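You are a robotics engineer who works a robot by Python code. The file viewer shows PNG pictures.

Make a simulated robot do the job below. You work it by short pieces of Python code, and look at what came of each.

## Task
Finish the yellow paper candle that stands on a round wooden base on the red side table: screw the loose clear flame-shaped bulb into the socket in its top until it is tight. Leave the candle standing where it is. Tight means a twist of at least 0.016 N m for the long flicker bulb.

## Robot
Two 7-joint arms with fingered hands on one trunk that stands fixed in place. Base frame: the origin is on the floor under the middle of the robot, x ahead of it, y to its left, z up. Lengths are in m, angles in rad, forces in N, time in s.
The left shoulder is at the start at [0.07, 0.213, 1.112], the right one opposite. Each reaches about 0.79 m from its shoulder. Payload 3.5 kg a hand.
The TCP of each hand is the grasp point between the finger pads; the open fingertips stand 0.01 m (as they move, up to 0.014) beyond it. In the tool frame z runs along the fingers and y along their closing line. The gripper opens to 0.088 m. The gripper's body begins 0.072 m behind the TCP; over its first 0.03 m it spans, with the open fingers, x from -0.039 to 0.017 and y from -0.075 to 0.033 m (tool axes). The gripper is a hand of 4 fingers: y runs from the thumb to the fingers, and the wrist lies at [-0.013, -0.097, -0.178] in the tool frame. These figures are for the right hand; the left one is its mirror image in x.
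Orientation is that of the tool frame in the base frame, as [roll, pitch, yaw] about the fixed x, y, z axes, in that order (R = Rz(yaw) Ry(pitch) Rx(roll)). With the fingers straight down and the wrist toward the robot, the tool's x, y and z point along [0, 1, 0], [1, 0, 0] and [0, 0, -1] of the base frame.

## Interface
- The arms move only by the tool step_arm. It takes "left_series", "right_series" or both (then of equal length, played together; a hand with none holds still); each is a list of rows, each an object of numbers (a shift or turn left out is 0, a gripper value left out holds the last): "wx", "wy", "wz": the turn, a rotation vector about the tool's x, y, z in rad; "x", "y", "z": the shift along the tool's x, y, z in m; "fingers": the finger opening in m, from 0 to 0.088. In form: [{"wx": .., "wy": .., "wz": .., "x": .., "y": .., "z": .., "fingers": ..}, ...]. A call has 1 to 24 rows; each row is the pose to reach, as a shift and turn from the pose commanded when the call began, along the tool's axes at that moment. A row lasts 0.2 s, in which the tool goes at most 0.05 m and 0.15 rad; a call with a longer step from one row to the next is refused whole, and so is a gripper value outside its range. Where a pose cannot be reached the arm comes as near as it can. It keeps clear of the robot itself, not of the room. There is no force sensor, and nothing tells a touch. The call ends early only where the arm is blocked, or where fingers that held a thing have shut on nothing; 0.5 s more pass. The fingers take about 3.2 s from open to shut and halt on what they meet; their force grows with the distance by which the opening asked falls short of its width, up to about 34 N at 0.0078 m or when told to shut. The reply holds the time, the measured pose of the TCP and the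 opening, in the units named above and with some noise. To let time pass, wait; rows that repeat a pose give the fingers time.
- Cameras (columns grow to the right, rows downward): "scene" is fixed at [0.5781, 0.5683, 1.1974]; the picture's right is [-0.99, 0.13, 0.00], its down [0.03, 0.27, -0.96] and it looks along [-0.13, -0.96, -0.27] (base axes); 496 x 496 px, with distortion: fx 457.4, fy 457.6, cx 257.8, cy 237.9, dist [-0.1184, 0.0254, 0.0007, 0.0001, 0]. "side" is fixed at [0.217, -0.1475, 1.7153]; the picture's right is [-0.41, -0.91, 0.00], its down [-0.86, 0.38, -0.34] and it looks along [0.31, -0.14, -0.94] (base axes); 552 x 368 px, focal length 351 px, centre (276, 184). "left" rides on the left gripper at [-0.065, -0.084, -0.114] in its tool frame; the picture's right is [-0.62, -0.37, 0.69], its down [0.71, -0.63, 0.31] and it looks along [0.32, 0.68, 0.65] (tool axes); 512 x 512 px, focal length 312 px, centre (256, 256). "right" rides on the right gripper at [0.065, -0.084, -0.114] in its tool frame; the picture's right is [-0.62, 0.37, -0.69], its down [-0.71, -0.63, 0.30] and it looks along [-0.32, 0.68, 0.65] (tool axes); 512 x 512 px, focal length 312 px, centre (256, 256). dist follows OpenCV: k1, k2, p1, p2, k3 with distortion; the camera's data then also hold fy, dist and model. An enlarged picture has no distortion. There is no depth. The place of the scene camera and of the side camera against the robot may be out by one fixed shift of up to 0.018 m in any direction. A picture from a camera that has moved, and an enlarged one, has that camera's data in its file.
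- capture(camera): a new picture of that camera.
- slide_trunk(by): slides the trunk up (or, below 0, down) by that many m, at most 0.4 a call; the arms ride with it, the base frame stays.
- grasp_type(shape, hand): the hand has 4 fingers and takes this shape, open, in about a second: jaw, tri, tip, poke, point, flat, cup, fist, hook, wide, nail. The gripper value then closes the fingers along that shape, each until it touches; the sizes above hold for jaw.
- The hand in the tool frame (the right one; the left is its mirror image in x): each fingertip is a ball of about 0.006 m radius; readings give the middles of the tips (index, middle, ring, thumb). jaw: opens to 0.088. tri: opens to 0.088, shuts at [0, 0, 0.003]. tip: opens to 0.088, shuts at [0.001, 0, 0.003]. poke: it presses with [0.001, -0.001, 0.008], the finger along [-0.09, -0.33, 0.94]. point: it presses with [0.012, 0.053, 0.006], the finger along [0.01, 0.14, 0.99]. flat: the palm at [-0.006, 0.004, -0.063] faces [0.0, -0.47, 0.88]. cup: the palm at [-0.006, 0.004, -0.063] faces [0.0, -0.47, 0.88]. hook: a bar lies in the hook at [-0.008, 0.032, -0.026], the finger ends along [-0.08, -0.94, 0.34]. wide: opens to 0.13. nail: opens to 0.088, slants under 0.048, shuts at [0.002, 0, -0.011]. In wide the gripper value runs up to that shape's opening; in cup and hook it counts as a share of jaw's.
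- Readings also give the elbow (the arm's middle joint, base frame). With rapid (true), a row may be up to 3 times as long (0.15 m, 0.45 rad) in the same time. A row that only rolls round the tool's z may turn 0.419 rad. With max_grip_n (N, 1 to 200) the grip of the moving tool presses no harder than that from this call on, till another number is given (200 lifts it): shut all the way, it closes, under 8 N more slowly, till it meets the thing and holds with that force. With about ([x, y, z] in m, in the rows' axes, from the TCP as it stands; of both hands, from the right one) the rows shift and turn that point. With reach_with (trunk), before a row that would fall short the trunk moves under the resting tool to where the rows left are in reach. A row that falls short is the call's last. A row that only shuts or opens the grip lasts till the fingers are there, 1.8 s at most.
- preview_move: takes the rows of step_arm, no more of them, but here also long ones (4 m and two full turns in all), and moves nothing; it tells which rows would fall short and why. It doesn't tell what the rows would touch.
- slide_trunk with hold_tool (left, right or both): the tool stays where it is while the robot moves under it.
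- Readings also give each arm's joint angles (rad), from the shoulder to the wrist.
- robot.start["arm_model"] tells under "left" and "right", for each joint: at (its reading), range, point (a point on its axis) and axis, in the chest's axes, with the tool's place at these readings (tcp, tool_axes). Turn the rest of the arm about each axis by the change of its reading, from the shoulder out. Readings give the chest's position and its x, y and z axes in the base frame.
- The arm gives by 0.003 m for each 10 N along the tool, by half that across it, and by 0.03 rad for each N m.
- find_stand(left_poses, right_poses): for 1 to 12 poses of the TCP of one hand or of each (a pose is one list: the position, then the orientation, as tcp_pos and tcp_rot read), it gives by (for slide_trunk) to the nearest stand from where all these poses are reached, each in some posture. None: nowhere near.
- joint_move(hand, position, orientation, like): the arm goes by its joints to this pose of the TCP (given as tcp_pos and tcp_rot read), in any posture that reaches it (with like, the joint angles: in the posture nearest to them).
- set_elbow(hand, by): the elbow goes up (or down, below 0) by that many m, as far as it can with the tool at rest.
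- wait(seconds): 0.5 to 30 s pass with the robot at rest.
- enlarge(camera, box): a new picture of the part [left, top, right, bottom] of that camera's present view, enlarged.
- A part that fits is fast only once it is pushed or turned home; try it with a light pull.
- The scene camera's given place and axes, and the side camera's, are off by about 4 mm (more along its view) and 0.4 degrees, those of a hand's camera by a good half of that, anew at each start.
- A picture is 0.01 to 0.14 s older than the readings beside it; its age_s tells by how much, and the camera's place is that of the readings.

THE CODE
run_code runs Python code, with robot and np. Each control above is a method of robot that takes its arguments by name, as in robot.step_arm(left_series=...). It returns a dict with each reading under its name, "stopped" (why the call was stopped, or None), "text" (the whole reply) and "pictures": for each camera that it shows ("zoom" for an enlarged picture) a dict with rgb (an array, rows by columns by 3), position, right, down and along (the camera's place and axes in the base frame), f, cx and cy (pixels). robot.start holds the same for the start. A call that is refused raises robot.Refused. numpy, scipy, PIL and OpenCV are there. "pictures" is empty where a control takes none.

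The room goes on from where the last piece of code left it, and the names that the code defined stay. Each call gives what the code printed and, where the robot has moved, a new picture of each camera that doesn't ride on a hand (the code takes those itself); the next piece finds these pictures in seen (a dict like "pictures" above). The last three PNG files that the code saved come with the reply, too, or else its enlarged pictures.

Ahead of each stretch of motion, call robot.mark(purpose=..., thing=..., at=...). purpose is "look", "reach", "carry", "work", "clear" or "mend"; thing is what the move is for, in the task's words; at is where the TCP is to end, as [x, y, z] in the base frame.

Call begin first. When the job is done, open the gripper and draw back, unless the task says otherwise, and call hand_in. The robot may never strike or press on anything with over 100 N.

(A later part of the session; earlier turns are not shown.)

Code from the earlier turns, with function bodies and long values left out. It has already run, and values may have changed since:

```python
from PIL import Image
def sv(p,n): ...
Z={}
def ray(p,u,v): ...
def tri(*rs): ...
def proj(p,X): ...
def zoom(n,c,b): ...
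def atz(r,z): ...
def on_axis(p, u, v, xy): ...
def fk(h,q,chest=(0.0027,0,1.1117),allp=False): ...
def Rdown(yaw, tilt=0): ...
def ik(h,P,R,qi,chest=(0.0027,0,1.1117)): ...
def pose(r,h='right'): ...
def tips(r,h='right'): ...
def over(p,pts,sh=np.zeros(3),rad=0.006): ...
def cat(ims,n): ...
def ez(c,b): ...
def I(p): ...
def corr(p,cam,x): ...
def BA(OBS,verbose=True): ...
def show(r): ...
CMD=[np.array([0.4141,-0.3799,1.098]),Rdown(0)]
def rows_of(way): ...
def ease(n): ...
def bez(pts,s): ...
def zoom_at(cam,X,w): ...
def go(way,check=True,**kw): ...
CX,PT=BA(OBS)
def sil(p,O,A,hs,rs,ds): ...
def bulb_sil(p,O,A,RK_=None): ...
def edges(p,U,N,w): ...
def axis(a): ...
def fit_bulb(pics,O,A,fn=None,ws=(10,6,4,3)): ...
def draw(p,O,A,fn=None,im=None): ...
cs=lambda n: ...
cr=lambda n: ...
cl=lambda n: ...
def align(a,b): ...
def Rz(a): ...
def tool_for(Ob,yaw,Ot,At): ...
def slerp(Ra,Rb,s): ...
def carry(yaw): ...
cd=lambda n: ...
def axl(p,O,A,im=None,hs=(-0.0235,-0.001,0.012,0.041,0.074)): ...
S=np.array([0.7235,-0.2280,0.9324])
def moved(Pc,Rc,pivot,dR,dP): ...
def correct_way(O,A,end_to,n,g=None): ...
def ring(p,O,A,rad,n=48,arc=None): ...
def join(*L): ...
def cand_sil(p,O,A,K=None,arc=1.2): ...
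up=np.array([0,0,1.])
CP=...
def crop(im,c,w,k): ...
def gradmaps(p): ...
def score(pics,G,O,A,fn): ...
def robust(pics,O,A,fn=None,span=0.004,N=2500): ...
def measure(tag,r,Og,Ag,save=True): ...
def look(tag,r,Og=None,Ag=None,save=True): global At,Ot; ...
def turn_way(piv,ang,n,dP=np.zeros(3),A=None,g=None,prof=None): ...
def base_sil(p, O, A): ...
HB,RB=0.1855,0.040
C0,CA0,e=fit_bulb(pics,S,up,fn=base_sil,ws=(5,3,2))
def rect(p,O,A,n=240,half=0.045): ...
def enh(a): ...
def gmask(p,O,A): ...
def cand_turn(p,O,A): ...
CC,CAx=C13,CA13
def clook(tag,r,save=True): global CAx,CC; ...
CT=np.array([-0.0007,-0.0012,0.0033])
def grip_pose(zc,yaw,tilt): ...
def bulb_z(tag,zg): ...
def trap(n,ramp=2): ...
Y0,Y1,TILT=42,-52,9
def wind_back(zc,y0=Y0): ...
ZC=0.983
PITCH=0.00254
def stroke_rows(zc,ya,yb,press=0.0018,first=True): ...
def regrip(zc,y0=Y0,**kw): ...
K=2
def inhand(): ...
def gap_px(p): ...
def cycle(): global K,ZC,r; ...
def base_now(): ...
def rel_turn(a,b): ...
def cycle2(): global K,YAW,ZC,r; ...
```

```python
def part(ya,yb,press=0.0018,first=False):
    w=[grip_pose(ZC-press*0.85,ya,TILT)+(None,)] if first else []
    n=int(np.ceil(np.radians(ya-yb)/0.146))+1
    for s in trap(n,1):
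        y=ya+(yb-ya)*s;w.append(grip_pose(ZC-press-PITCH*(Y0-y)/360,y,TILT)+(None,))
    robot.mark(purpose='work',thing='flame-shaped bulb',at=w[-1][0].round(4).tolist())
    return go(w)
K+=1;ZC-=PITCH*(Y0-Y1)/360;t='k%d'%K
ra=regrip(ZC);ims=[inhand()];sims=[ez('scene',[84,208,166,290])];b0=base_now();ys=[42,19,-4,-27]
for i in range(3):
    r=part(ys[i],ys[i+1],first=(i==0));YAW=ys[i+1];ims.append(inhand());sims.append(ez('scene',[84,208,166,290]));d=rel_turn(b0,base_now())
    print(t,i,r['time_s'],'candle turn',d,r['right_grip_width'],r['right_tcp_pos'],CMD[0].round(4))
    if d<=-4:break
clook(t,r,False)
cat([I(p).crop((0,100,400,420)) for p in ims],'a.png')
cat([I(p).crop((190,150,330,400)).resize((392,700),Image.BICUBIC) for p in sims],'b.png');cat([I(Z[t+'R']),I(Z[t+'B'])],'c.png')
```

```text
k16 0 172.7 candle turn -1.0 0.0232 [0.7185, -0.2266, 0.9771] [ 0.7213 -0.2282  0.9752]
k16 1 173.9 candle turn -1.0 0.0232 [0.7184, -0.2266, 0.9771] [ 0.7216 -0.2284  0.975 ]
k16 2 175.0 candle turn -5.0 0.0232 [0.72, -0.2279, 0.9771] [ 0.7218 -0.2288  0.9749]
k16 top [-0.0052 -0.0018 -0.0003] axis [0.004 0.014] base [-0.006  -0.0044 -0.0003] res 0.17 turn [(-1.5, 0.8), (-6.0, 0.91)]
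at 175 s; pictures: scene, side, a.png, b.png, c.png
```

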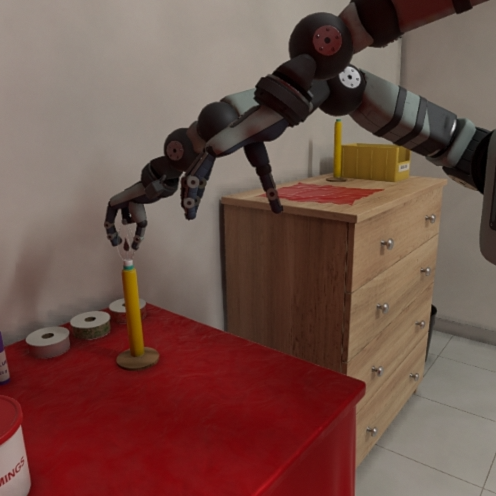

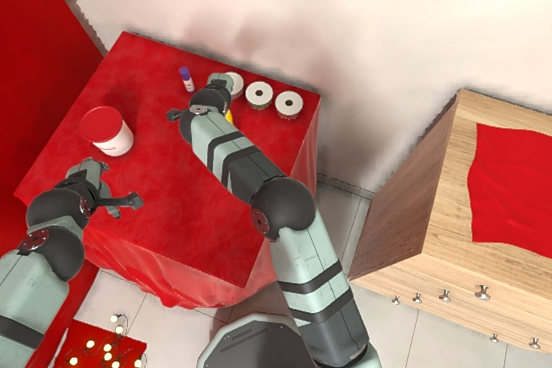

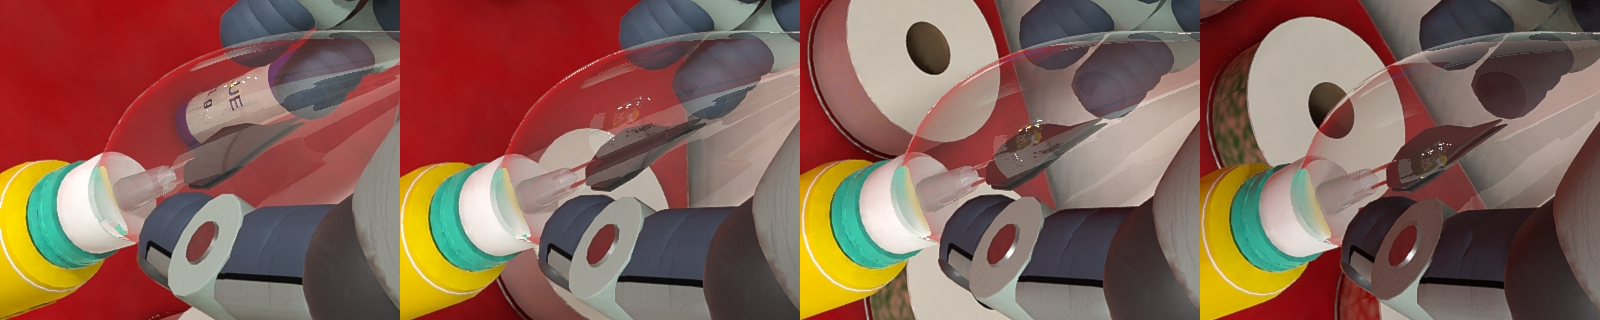

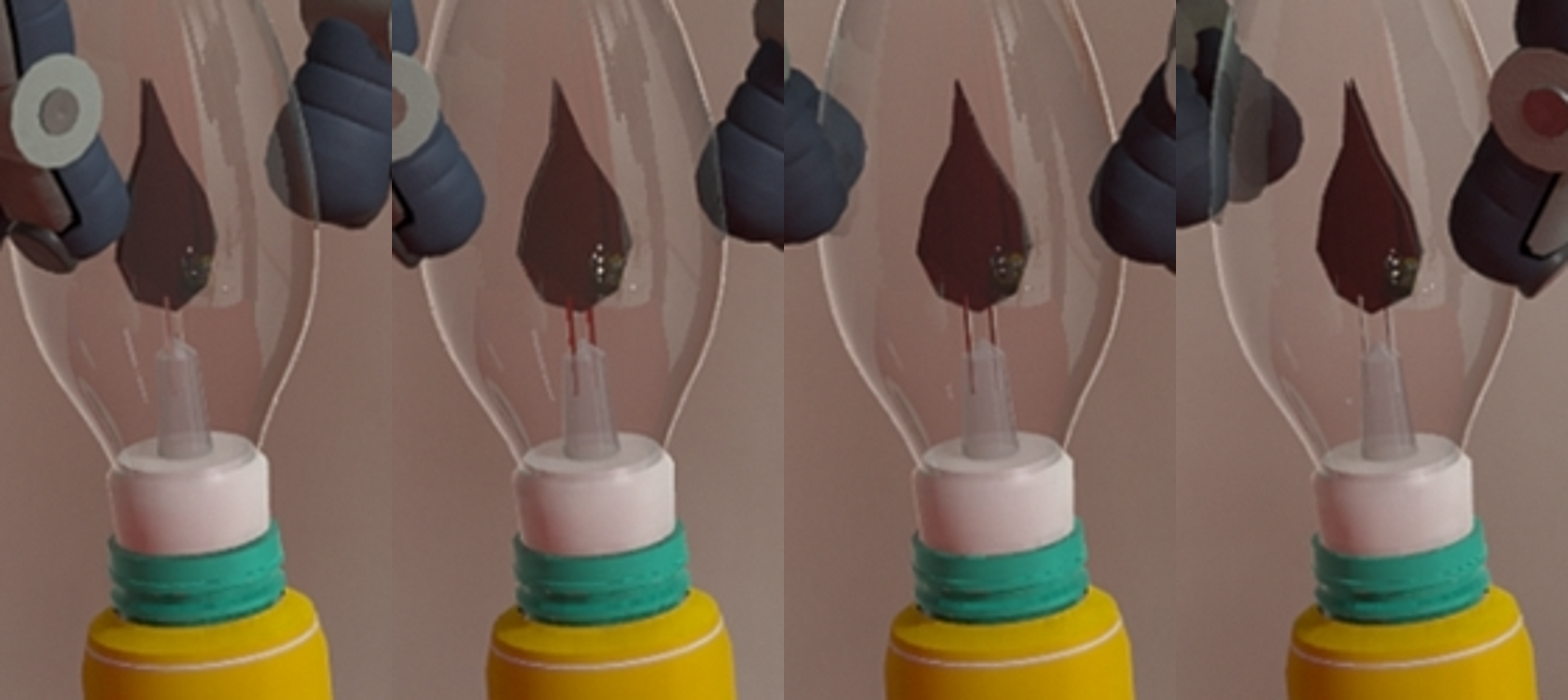

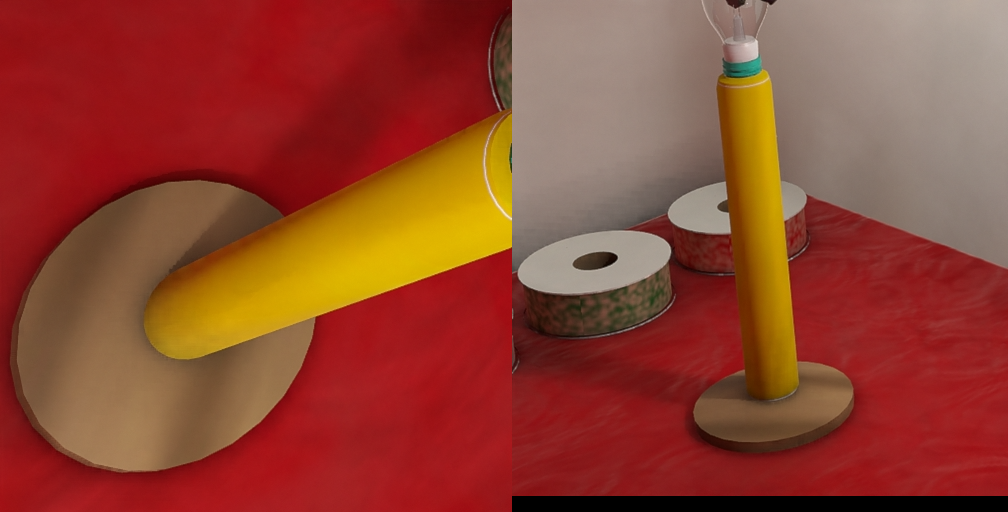

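```python
def full_sil(p,O,A):
    h=np.arange(-0.172,-0.016,0.004)
    return join(sil(p,O,A,h,0*h+CP[0],0*h),ring(p,O-HB*A,A,RB,80))
def lean(tag):
    Z[tag+'B']=ez('scene',[70,250,200,380]);Z[tag+'Bz']=ez('scene',[92,310,174,392]);Z[tag+'R']=zoom_at('right',S-[0.005,0,0.10],200);Z[tag+'L']=ez('left',[342,0,512,170]);Z[tag+'s']=ez('scene',[84,208,166,290])
    pics=[cs(tag+'B'),cs(tag+'Bz'),cr(tag+'R'),cl(tag+'L')]
    for nm,ps in(('scene+right',pics[:3]),('scene+left',pics[:2]+pics[3:]),('all',pics)):
        O,A,e=robust(ps,CC,up,fn=full_sil,span=0.002,N=900)
        print(nm,'top',(O-C0).round(4),'axis',(A-CA0).round(4)[:2],'base',(O-HB*A-(C0-HB*CA0)).round(4),'res %.2f'%e)
    print('turn',[cand_turn(p,O,A) for p in (pics[0],pics[2])])
    cat([draw(p,O,A,full_sil) for p in pics[1:]],'a.png');return O,A
Oc,Ac=lean('m1')
```

```text
scene+right top [-0.0043 -0.0031 -0.0006] axis [0.0093 0.0069] base [-0.0061 -0.0044 -0.0006] res 0.16
scene+left top [-0.0044 -0.0029  0.    ] axis [0.011 0.001] base [-0.0064 -0.0031  0.    ] res 0.13
all top [-0.0052 -0.002   0.0003] axis [0.007  0.0055] base [-0.0065 -0.003   0.0003] res 0.12
turn [(-1.0, 0.8), (-4.5, 0.9)]
at 175 s; pictures: a.png
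```

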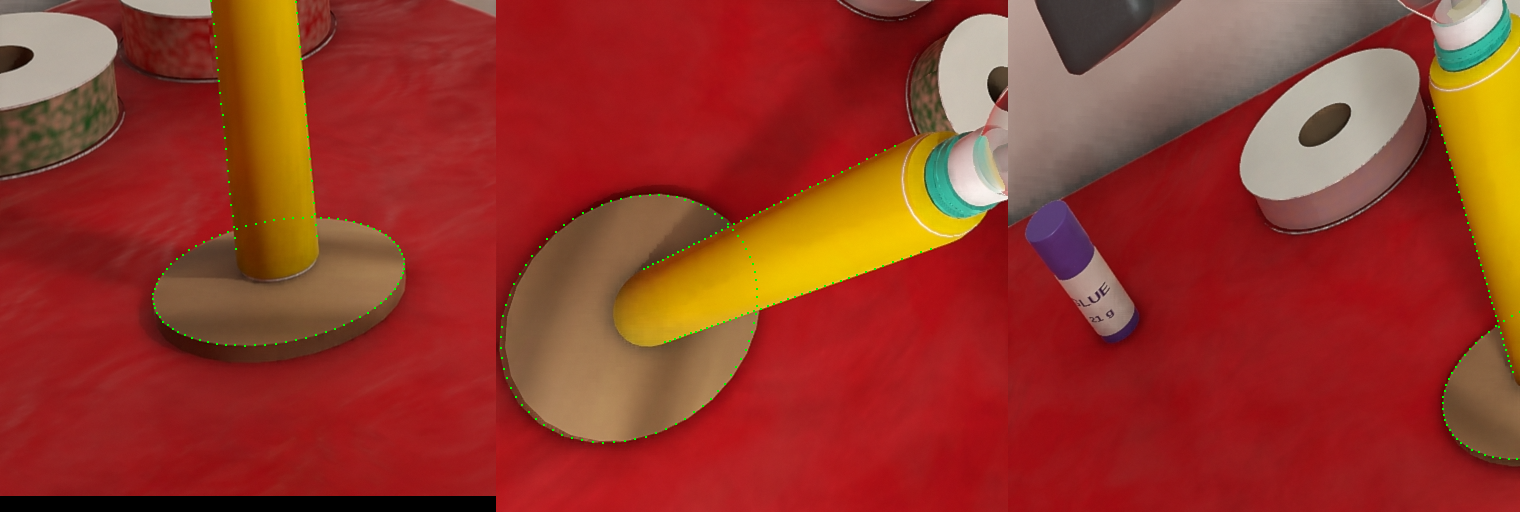

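```python
P0,R0=CMD;d=np.array([-0.0019,-0.0012,-0.0006])
w=[(P0+d*s,R0,None) for s in(0.45,0.9,1.0)]
robot.mark(purpose='work',thing='flame-shaped bulb',at=w[-1][0].round(4).tolist())
r=go(w);show(r);print(CMD[0])
Oc,Ac=lean('m2')
```

```text
{'stopped': None, 'time_s': 175.8, 'right_tcp_pos': [0.7186, -0.2276, 0.9754], 'right_tcp_rot': [2.985, -0.001, 1.097], 'right_grip_width': 0.0232, 'right_shape': 'tri', 'right_fingertips': [[0.0074, 0.0161, 0.0041], [-0.007, 0.0168, 0.0028], [-0.0207, -0.0045, -0.0534], [-0.0011, -0.02, 0.0022]], 'right_joint angles': [2.089, 0.063, 0.447, 0.986, 0.764, -0.19, -0.047], 'right_elbow': [0.3419, -0.2185, 1.2352], 'chest position': [0.0029, -0.0011, 1.1115]}
[ 0.71991387 -0.22998001  0.97427515]
scene+right top [-0.0061 -0.0038 -0.0007] axis [0.002  0.0022] base [-0.0065 -0.0043 -0.0007] res 0.09
scene+left top [-0.0059 -0.0028  0.0001] axis [ 0.0038 -0.001 ] base [-0.0066 -0.0026  0.0001] res 0.08
all top [-0.0067 -0.0025 -0.0005] axis [-0.0008  0.0078] base [-0.0065 -0.0039 -0.0005] res 0.40
turn [(-2.0, 0.79), (-5.5, 0.91)]
at 176 s; pictures: scene, side, a.png
```

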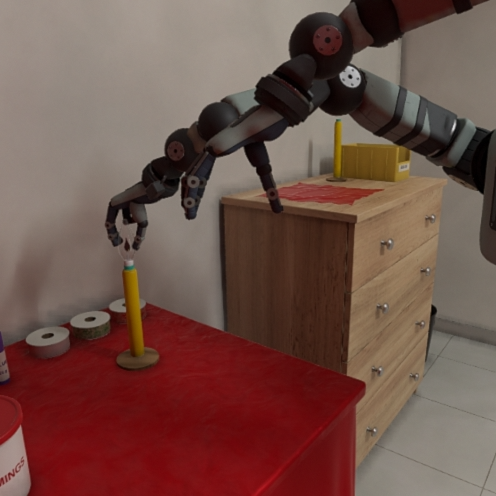

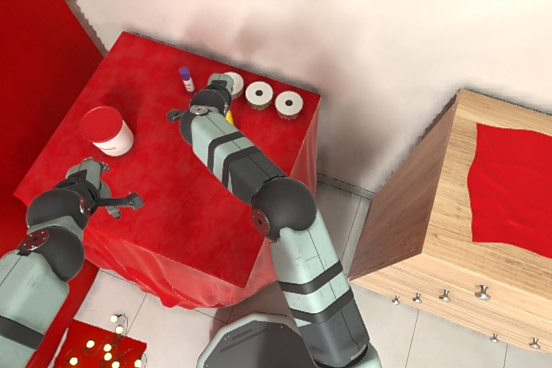

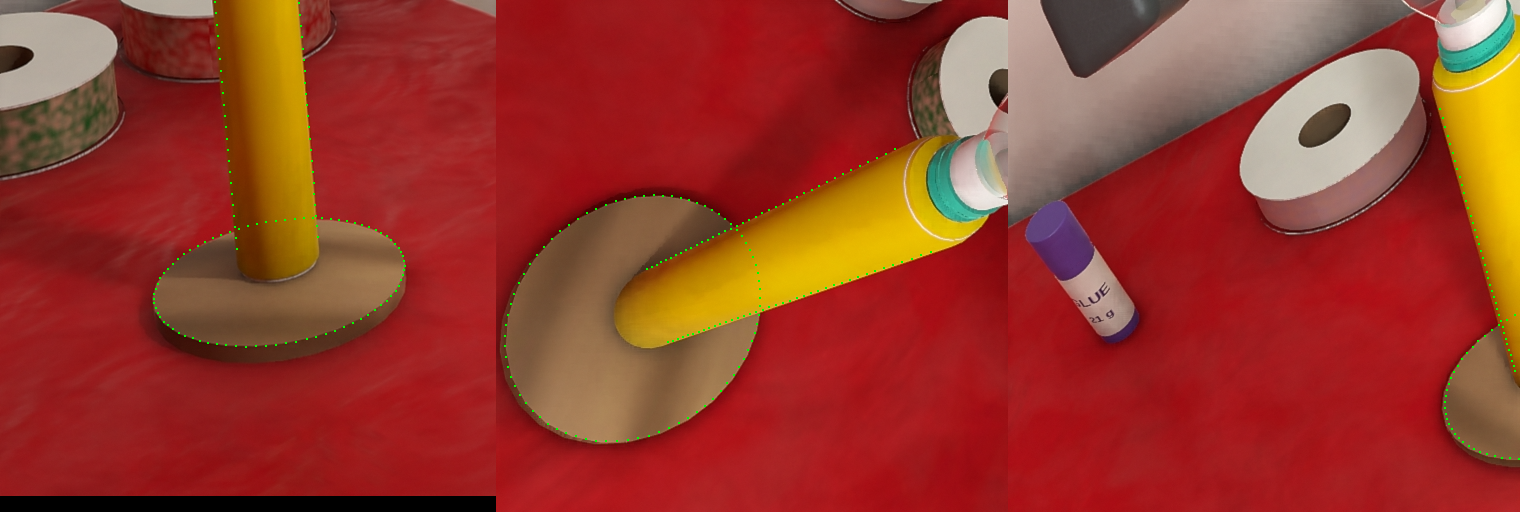

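```python
PIV=np.array([0.7183,-0.2318,0.9])
def snap(): return dict(i=ez('right',[190,280,274,364]),s=ez('scene',[84,208,166,290]),B=ez('scene',[92,310,174,392]))
sn=[snap()]
w=turn_way(PIV,np.radians(12),5,dP=[0,0,-0.0002])
robot.mark(purpose='work',thing='flame-shaped bulb',at=w[-1][0].round(4).tolist())
r=go(w);show(r);print(CMD[0]);sn.append(snap())
Oc,Ac=lean('m3')
CB=C0+[-0.0065,-0.0035,0]
print('rel',rel_turn(*[gmask(corr(x['B'],'scene',CX),CB,CA0) for x in sn[-2:]]))
cat([I(x['i']) for x in sn],'b.png');cat([I(x['s']).crop((190,150,330,400)).resize((392,700),Image.BICUBIC) for x in sn],'c.png')
```

```text
{'stopped': None, 'time_s': 177.0, 'right_tcp_pos': [0.7197, -0.2293, 0.9766], 'right_tcp_rot': [2.985, 0.003, 0.891], 'right_grip_width': 0.0232, 'right_shape': 'tri', 'right_fingertips': [[0.0074, 0.0161, 0.0041], [-0.0077, 0.0182, 0.0032], [-0.0207, -0.0045, -0.0534], [-0.0011, -0.02, 0.0022]], 'right_joint angles': [1.993, -0.063, 0.398, 0.757, 0.934, -0.314, 0.047], 'right_elbow': [0.3497, -0.1827, 1.2094], 'chest position': [0.0032, -0.0011, 1.1115]}
[ 0.720257   -0.23035533  0.97407515]
scene+right top [-0.0066 -0.0041 -0.0002] axis [ 0.0001 -0.0005] base [-0.0066 -0.004  -0.0002] res 0.50
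scene+left top [-0.006  -0.0034 -0.    ] axis [0.0008 0.0015] base [-0.0062 -0.0037 -0.    ] res 0.07
all top [-0.007  -0.0024  0.0001] axis [-0.0018  0.0069] base [-0.0067 -0.0037  0.0001] res 0.53
turn [(-3.5, 0.81), (-7.5, 0.91)]
rel -1.0
at 177 s; pictures: scene, side, a.png, b.png, c.png
```

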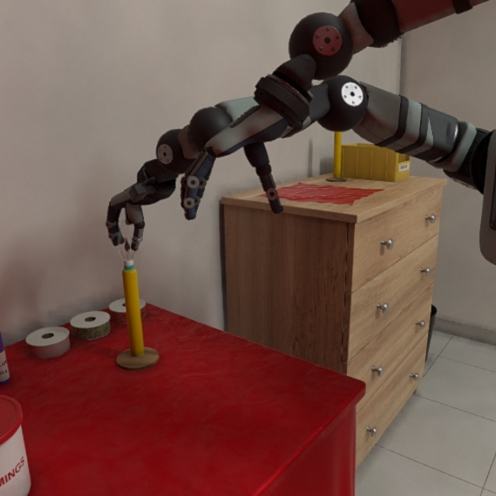

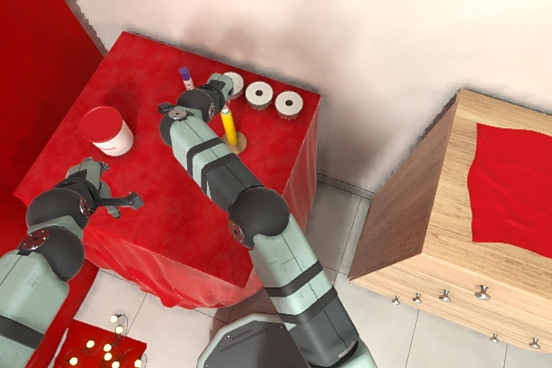

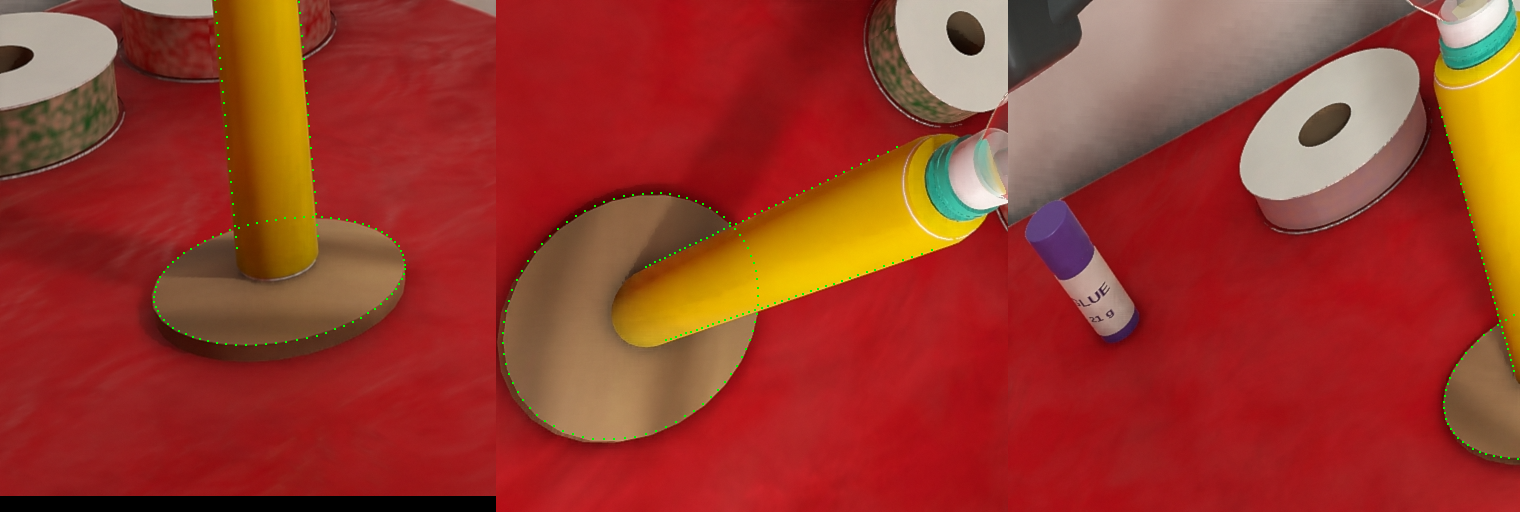

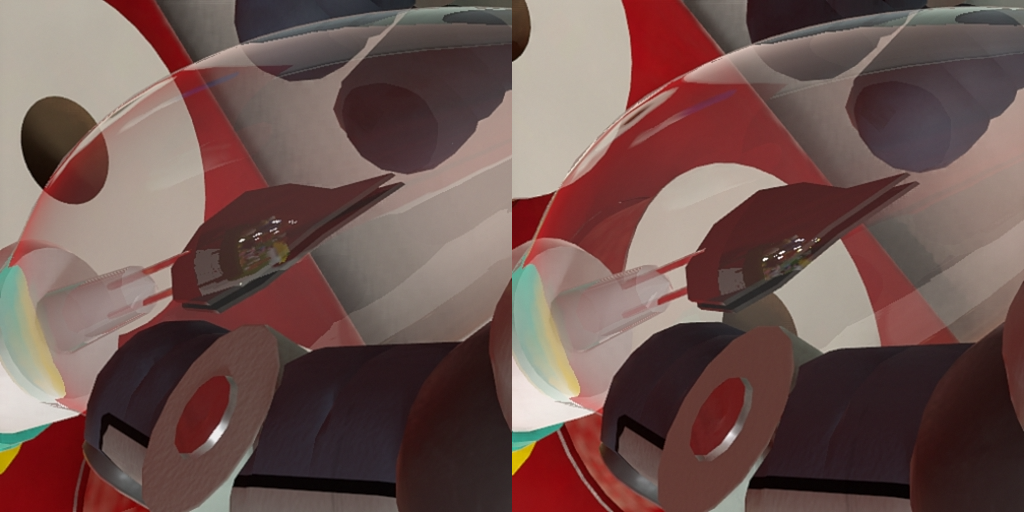

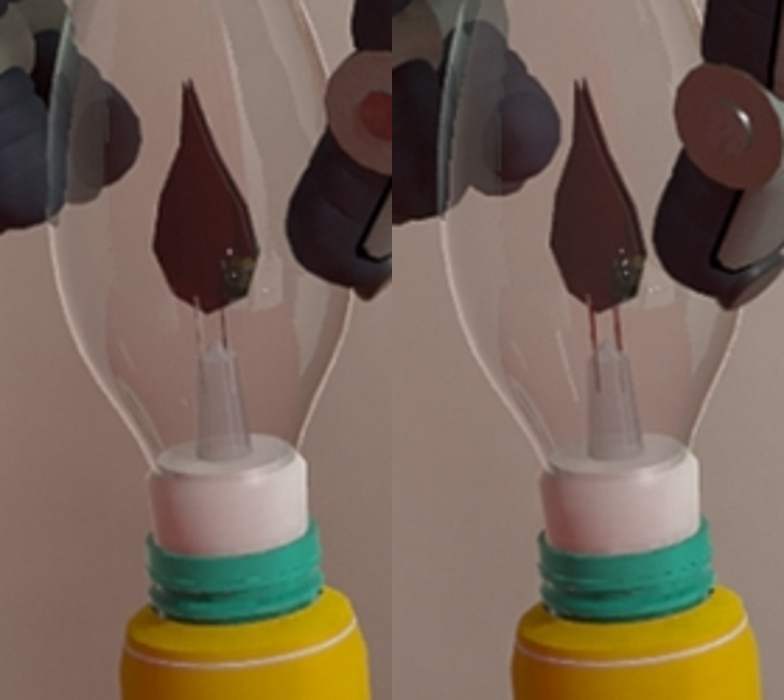

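```python
def twist(deg,tag,dP=(0,0,-0.0001)):
    global r,Oc,Ac
    w=turn_way(PIV,np.radians(deg),max(5,int(deg/3)),dP=list(dP))
    robot.mark(purpose='work',thing='flame-shaped bulb',at=w[-1][0].round(4).tolist())
    r=go(w);show(r);print(CMD[0]);sn.append(snap())
    Oc,Ac=lean(tag)
    print('rel',rel_turn(*[gmask(corr(x['B'],'scene',CX),CB,CA0) for x in sn[-2:]]))
    cat([I(x['i']) for x in sn[-3:]],'b.png');cat([I(x['s']).crop((190,150,330,400)).resize((392,700),Image.BICUBIC) for x in sn[-3:]],'c.png')
twist(13,'m4')
```

```text
{'stopped': None, 'time_s': 178.4, 'right_tcp_pos': [0.7201, -0.2282, 0.9769], 'right_tcp_rot': [2.984, 0.002, 0.666], 'right_grip_width': 0.0227, 'right_shape': 'tri', 'right_fingertips': [[0.0074, 0.0161, 0.0041], [-0.0064, 0.0171, 0.0034], [-0.0216, -0.004, -0.0543], [0.0004, -0.0202, 0.0035]], 'right_joint angles': [1.768, -0.251, -0.119, 0.34, 0.901, -0.831, 0.304], 'right_elbow': [0.3562, -0.1432, 1.1399], 'chest position': [0.003, -0.001, 1.1114]}
[ 0.72053182 -0.23083258  0.97397515]
scene+right top [-0.0054 -0.0022  0.0001] axis [0.0074 0.0148] base [-0.0067 -0.0049  0.0002] res 0.17
scene+left top [-0.0055 -0.0032  0.0004] axis [0.0059 0.006 ] base [-0.0066 -0.0043  0.0004] res 0.12
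all top [-0.0054 -0.0023  0.0003] axis [0.0073 0.0134] base [-0.0067 -0.0048  0.0003] res 0.14
turn [(-14.0, 0.82), (-17.5, 0.91)]
rel -8.0
at 178 s; pictures: scene, side, a.png, b.png, c.png
```

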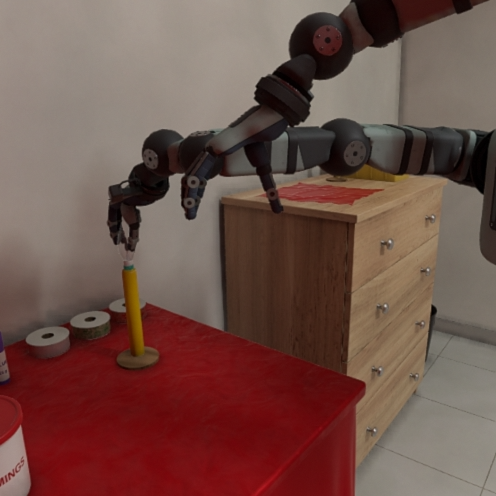

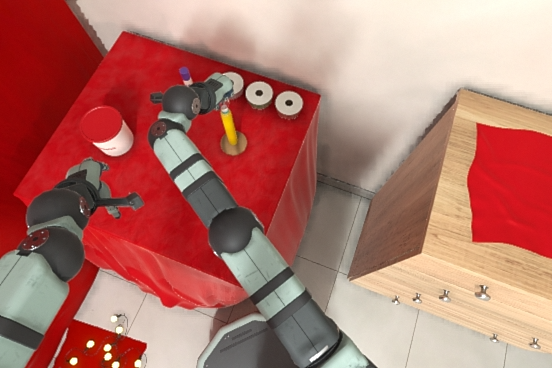

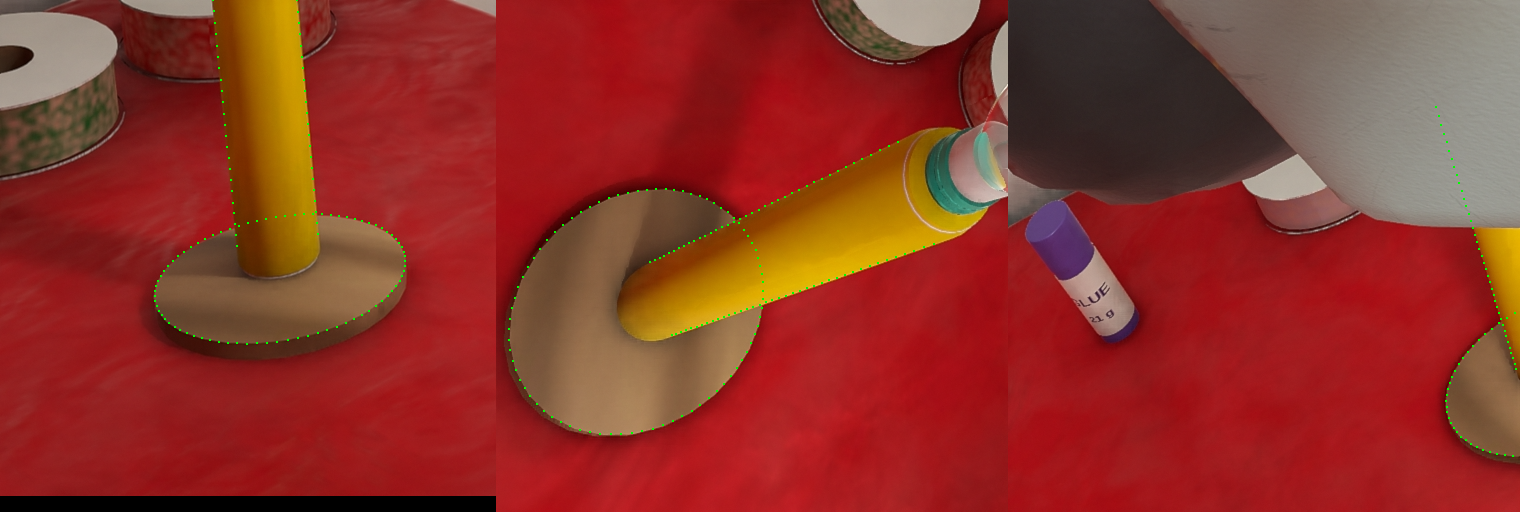

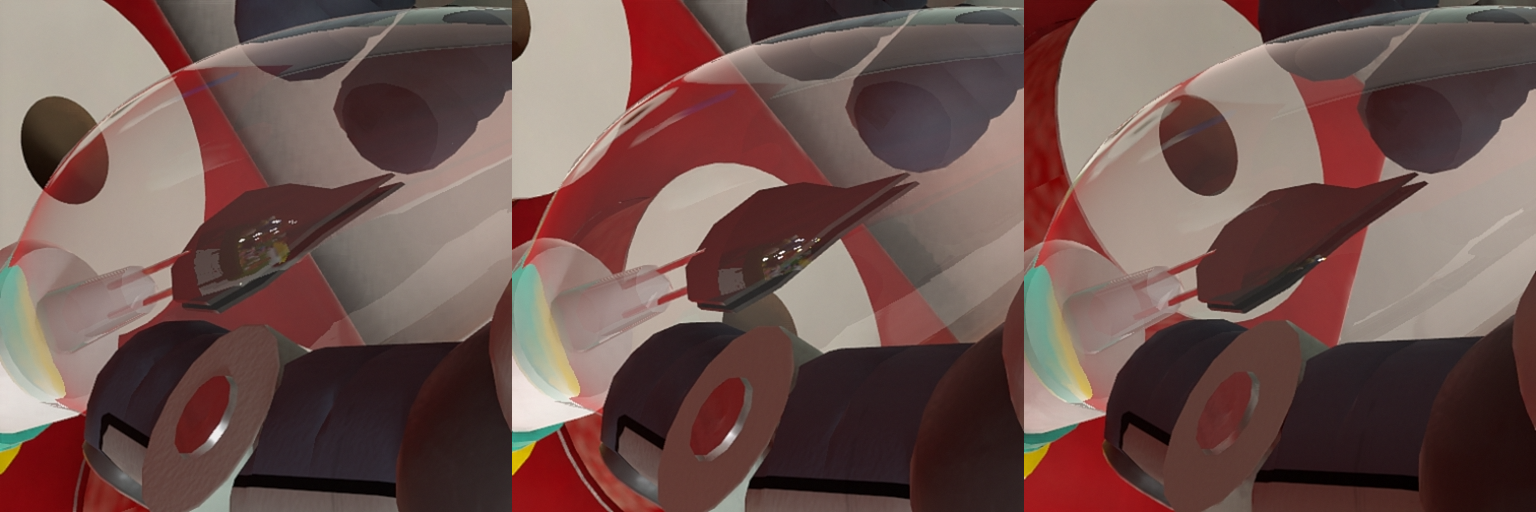

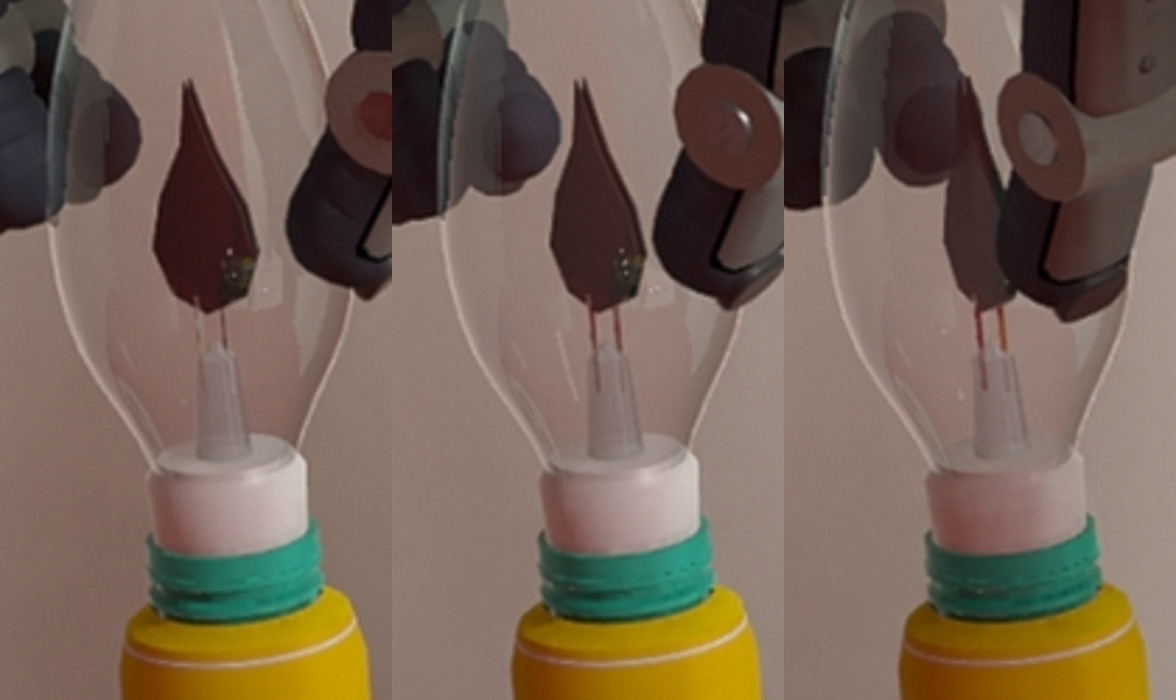

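```python
AX=np.array([0.7236-0.0066+0.0003,-0.2277-0.0045,0.]);TILT=3;ZC=0.9733
Pe,Re=grip_pose(ZC,2,TILT);P0,R0=CMD
robot.mark(purpose='reach',thing='flame-shaped bulb',at=Pe.round(4).tolist())
r=go([(P0,R0,0.041)]+[(P0+(Pe-P0)*s,slerp(R0,Re,s),0.041) for s in trap(9)]);show(r);print(CMD[0])
Oc,Ac=lean('m5')
Z['m5b']=zoom_at('right',S+[-0.006,-0.004,0.025],230);Z['m5c']=zoom_at('right',S+[-0.006,-0.004,0.004],84)
pics=[cs('m5s'),cr('m5b'),cr('m5c')]
O,A,e=robust(pics,np.array([0.717,-0.232,0.9435]),up,span=0.003);P,R=pose(r);T=tips(r)
print(O,A,e,'grip centre in tool',(R.T@(O+A*(ZC-O[2])-P)).round(4),'tip dist',np.linalg.norm((T-O)[:,:2],axis=1).round(4),'h',(T[:,2]-O[2]).round(4))
cat([draw(p,O,A) for p in pics],'b.png')
```

```text
{'stopped': None, 'time_s': 181.7, 'right_tcp_pos': [0.7169, -0.2312, 0.9765], 'right_tcp_rot': [3.083, 0.001, 1.605], 'right_grip_width': 0.0397, 'right_shape': 'tri', 'right_fingertips': [[0.0071, 0.0263, 0.0041], [-0.0064, 0.0255, 0.004], [-0.0202, -0.0057, -0.0473], [-0.0005, -0.0276, 0.0033]], 'right_joint angles': [2.091, 0.283, 0.553, 0.993, 0.504, -0.34, -0.59], 'right_elbow': [0.3305, -0.2807, 1.2337], 'chest position': [0.0046, -0.0007, 1.1123]}
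[ 0.71880059 -0.23146463  0.97665828]
scene+right top [-0.0061 -0.0055 -0.0007] axis [0.0045 0.0007] base [-0.007  -0.0056 -0.0007] res 0.20
scene+left top [-0.0063 -0.0044 -0.0002] axis [0.0029 0.0017] base [-0.0069 -0.0047 -0.0002] res 0.05
all top [-0.0064 -0.0051 -0.0007] axis [0.0031 0.0022] base [-0.0069 -0.0055 -0.0007] res 0.20
turn [(-14.5, 0.81), (-19.0, 0.9)]
[ 0.71742151 -0.23378503  0.94061661] [-0.00626241  0.00558872  0.99996477] 0.38834939231298143 grip centre in tool [-0.0024  0.      0.0032] tip dist [0.0278 0.0255 0.0197 0.0279] h [0.0333 0.0334 0.0828 0.031 ]
at 182 s; pictures: scene, side, a.png, b.png
```

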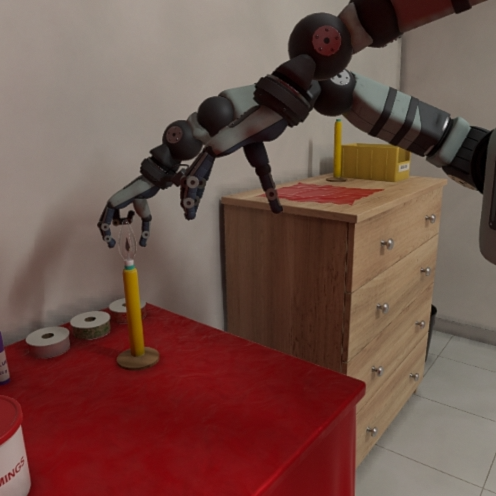

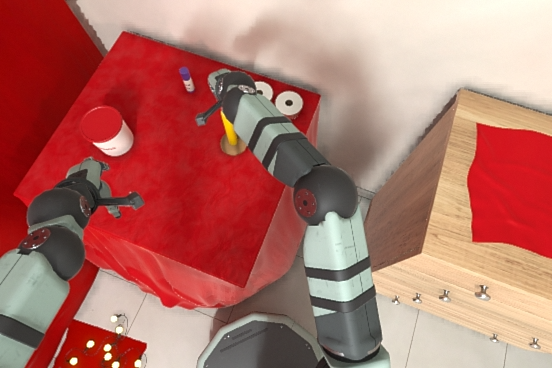

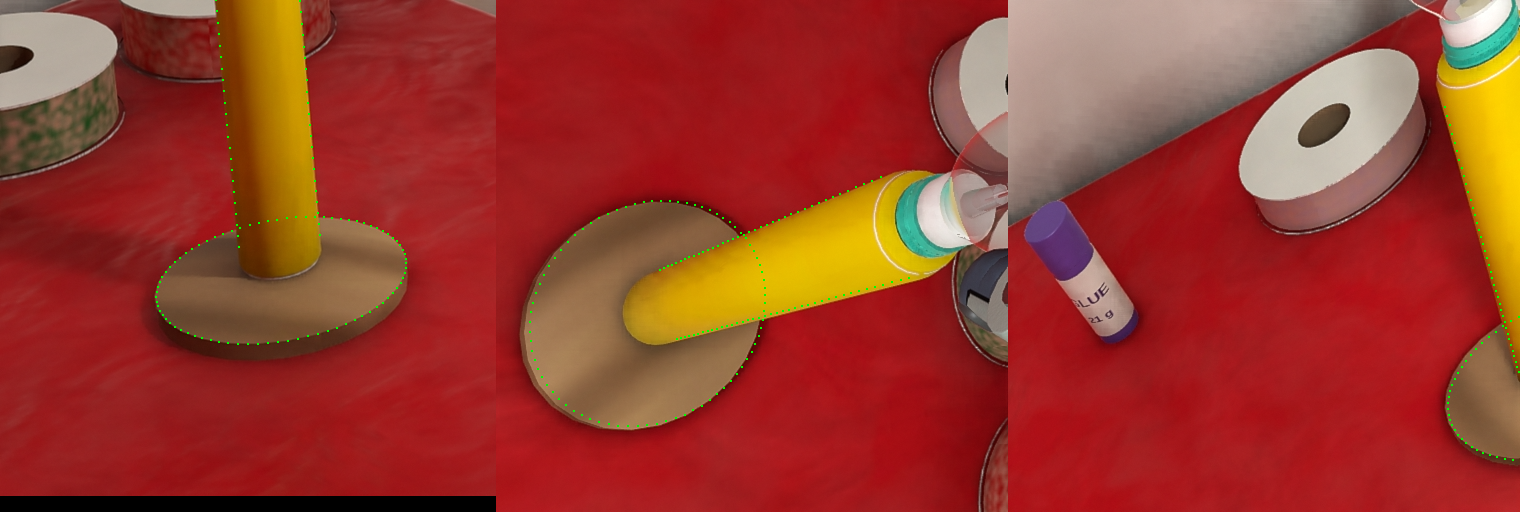

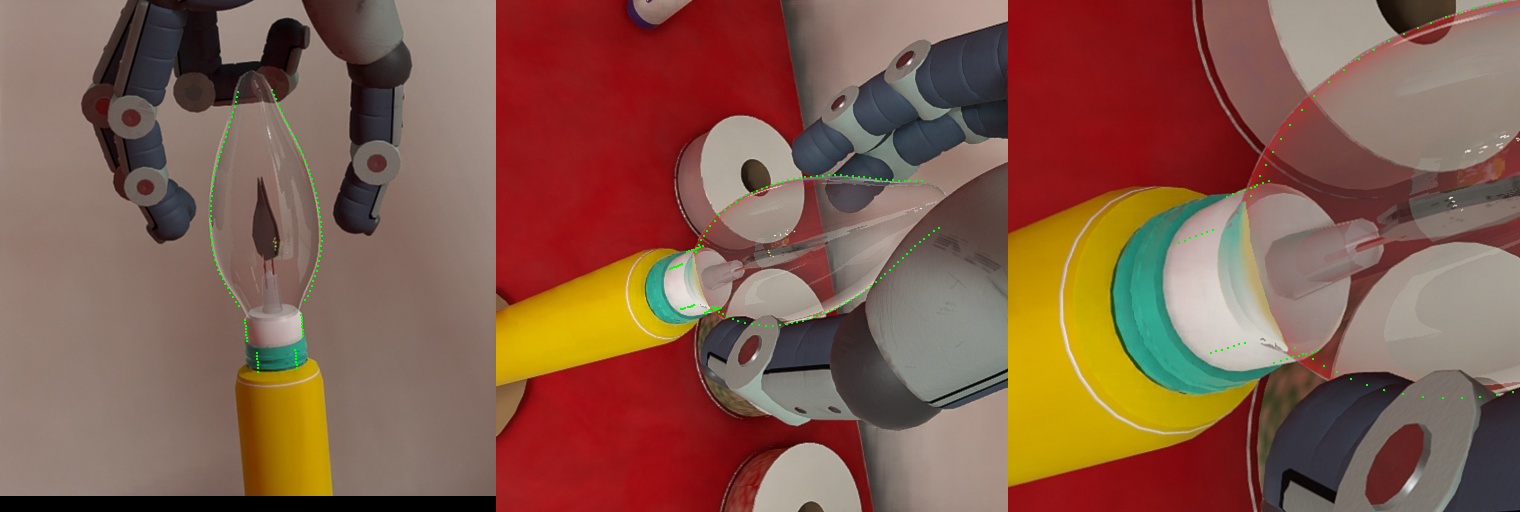

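```python
P0,R0=CMD;P1=P0+[0,-0.0012,0]
robot.mark(purpose='work',thing='flame-shaped bulb',at=(P1-[0,0,0.0025]).round(4).tolist())
r=go([(P1,R0,0.037),(P1,R0,0.0)]+[(P1-[0,0,dz],R0,None) for dz in(0.001,0.0022,0.0025)],max_grip_n=7.5);show(r);print(CMD[0])
Oc,Ac=lean('m6');CB=C0+[-0.0069,-0.005,0]
sn=[snap()];cat([I(Z['m5s']),I(sn[0]['s']),I(sn[0]['i'])],'b.png')
```

```text
{'stopped': None, 'time_s': 184.0, 'right_tcp_pos': [0.7169, -0.2315, 0.9772], 'right_tcp_rot': [3.08, 0.0, 1.602], 'right_grip_width': 0.0225, 'right_shape': 'tri', 'right_fingertips': [[0.0074, 0.0165, 0.004], [-0.008, 0.0168, 0.0028], [-0.0213, -0.0056, -0.054], [0.0, -0.0187, 0.0025]], 'right_joint angles': [2.084, 0.281, 0.553, 0.988, 0.503, -0.337, -0.588], 'right_elbow': [0.3322, -0.2794, 1.2335], 'chest position': [0.0028, -0.0003, 1.1124]}
[ 0.71880059 -0.23266463  0.97415828]
scene+right top [-0.0063 -0.0047 -0.0004] axis [0.0021 0.0028] base [-0.0067 -0.0052 -0.0004] res 0.13
scene+left top [-0.0063 -0.0042 -0.0002] axis [0.0018 0.0026] base [-0.0066 -0.0047 -0.0002] res 0.13
all top [-0.0062 -0.0046 -0.0004] axis [0.0028 0.0025] base [-0.0067 -0.0051 -0.0004] res 0.17
turn [(-13.0, 0.8), (-18.0, 0.91)]
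at 184 s; pictures: scene, side, a.png, b.png
```

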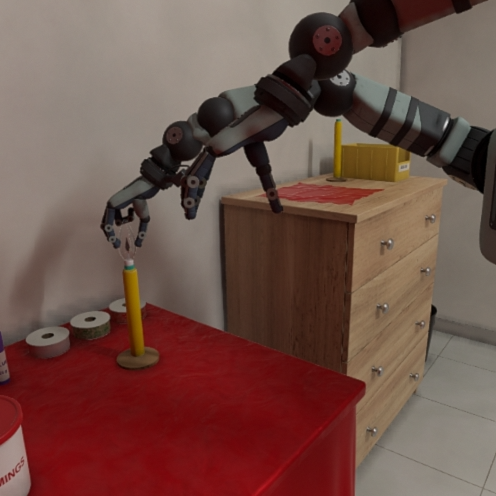

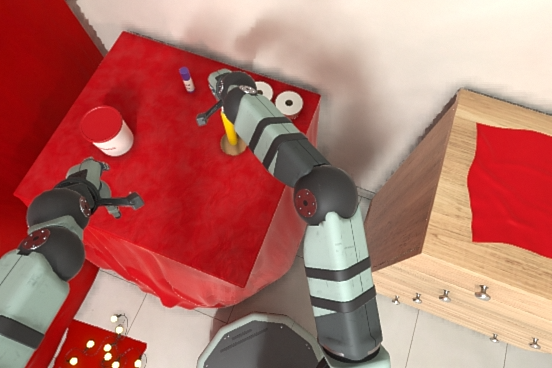

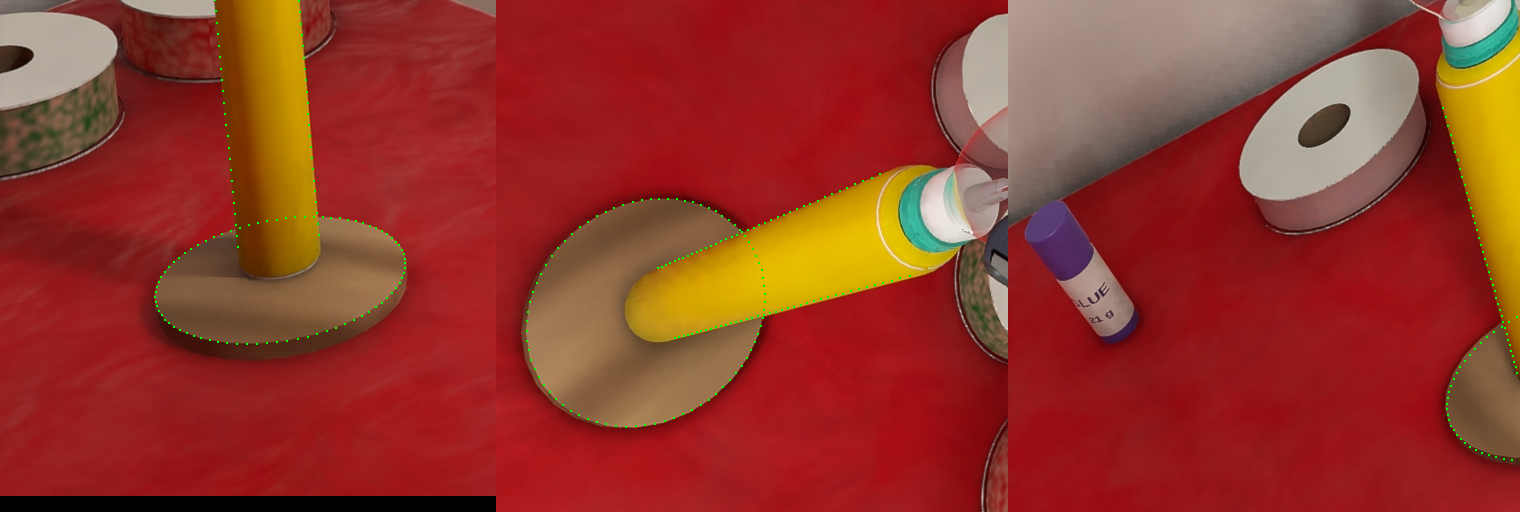

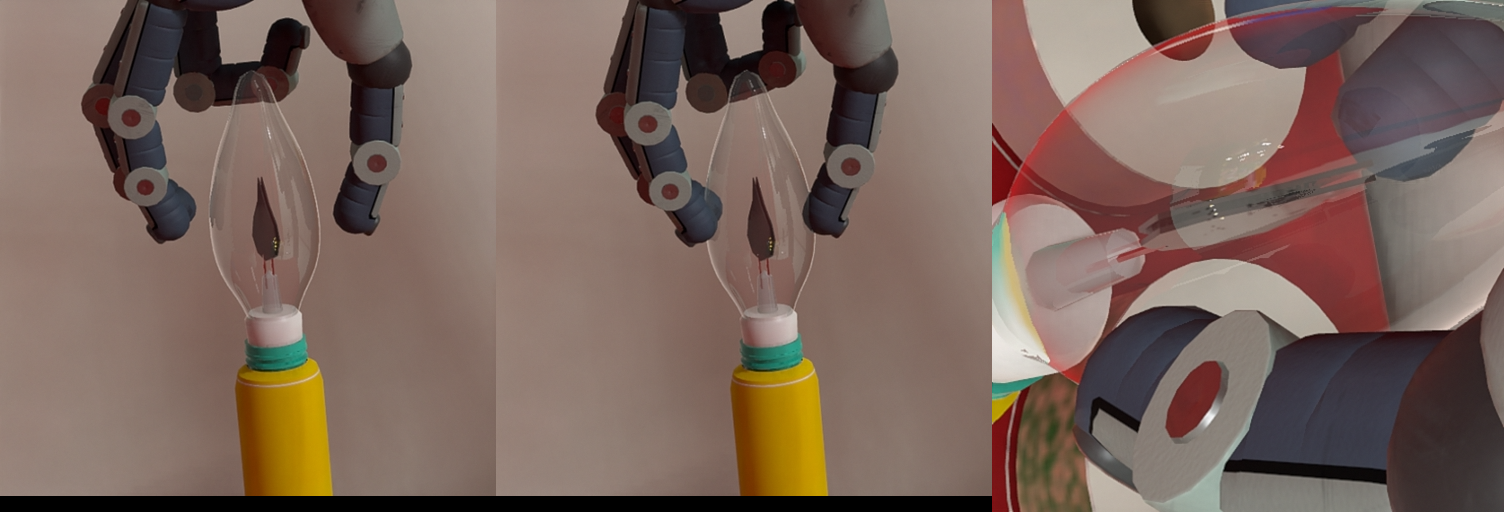

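```python
PIV=CMD[0]+CMD[1]@CT
twist(6,'m7')
```

```text
{'stopped': None, 'time_s': 185.5, 'right_tcp_pos': [0.7169, -0.2314, 0.977], 'right_tcp_rot': [3.091, -0.003, 1.5], 'right_grip_width': 0.0229, 'right_shape': 'tri', 'right_fingertips': [[0.0085, 0.0164, 0.003], [-0.008, 0.0168, 0.0028], [-0.0209, -0.0046, -0.0554], [-0.0003, -0.0207, 0.003]], 'right_joint angles': [2.08, 0.25, 0.557, 0.97, 0.571, -0.319, -0.506], 'right_elbow': [0.3338, -0.2699, 1.2347], 'chest position': [0.0026, -0.0001, 1.1124]}
[ 0.71887198 -0.23277325  0.97405828]
scene+right top [-0.0058 -0.0064 -0.0009] axis [ 0.0091 -0.0001] base [-0.0075 -0.0064 -0.0009] res 0.26
scene+left top [-0.0069 -0.0028  0.0009] axis [0.0042 0.0029] base [-0.0077 -0.0033  0.0009] res 0.09
all top [-0.0064 -0.006  -0.0007] axis [0.0058 0.0013] base [-0.0075 -0.0062 -0.0007] res 0.31
turn [(-17.0, 0.82), (-21.0, 0.91)]
rel -1.0
at 185 s; pictures: scene, side, a.png, b.png, c.png
```

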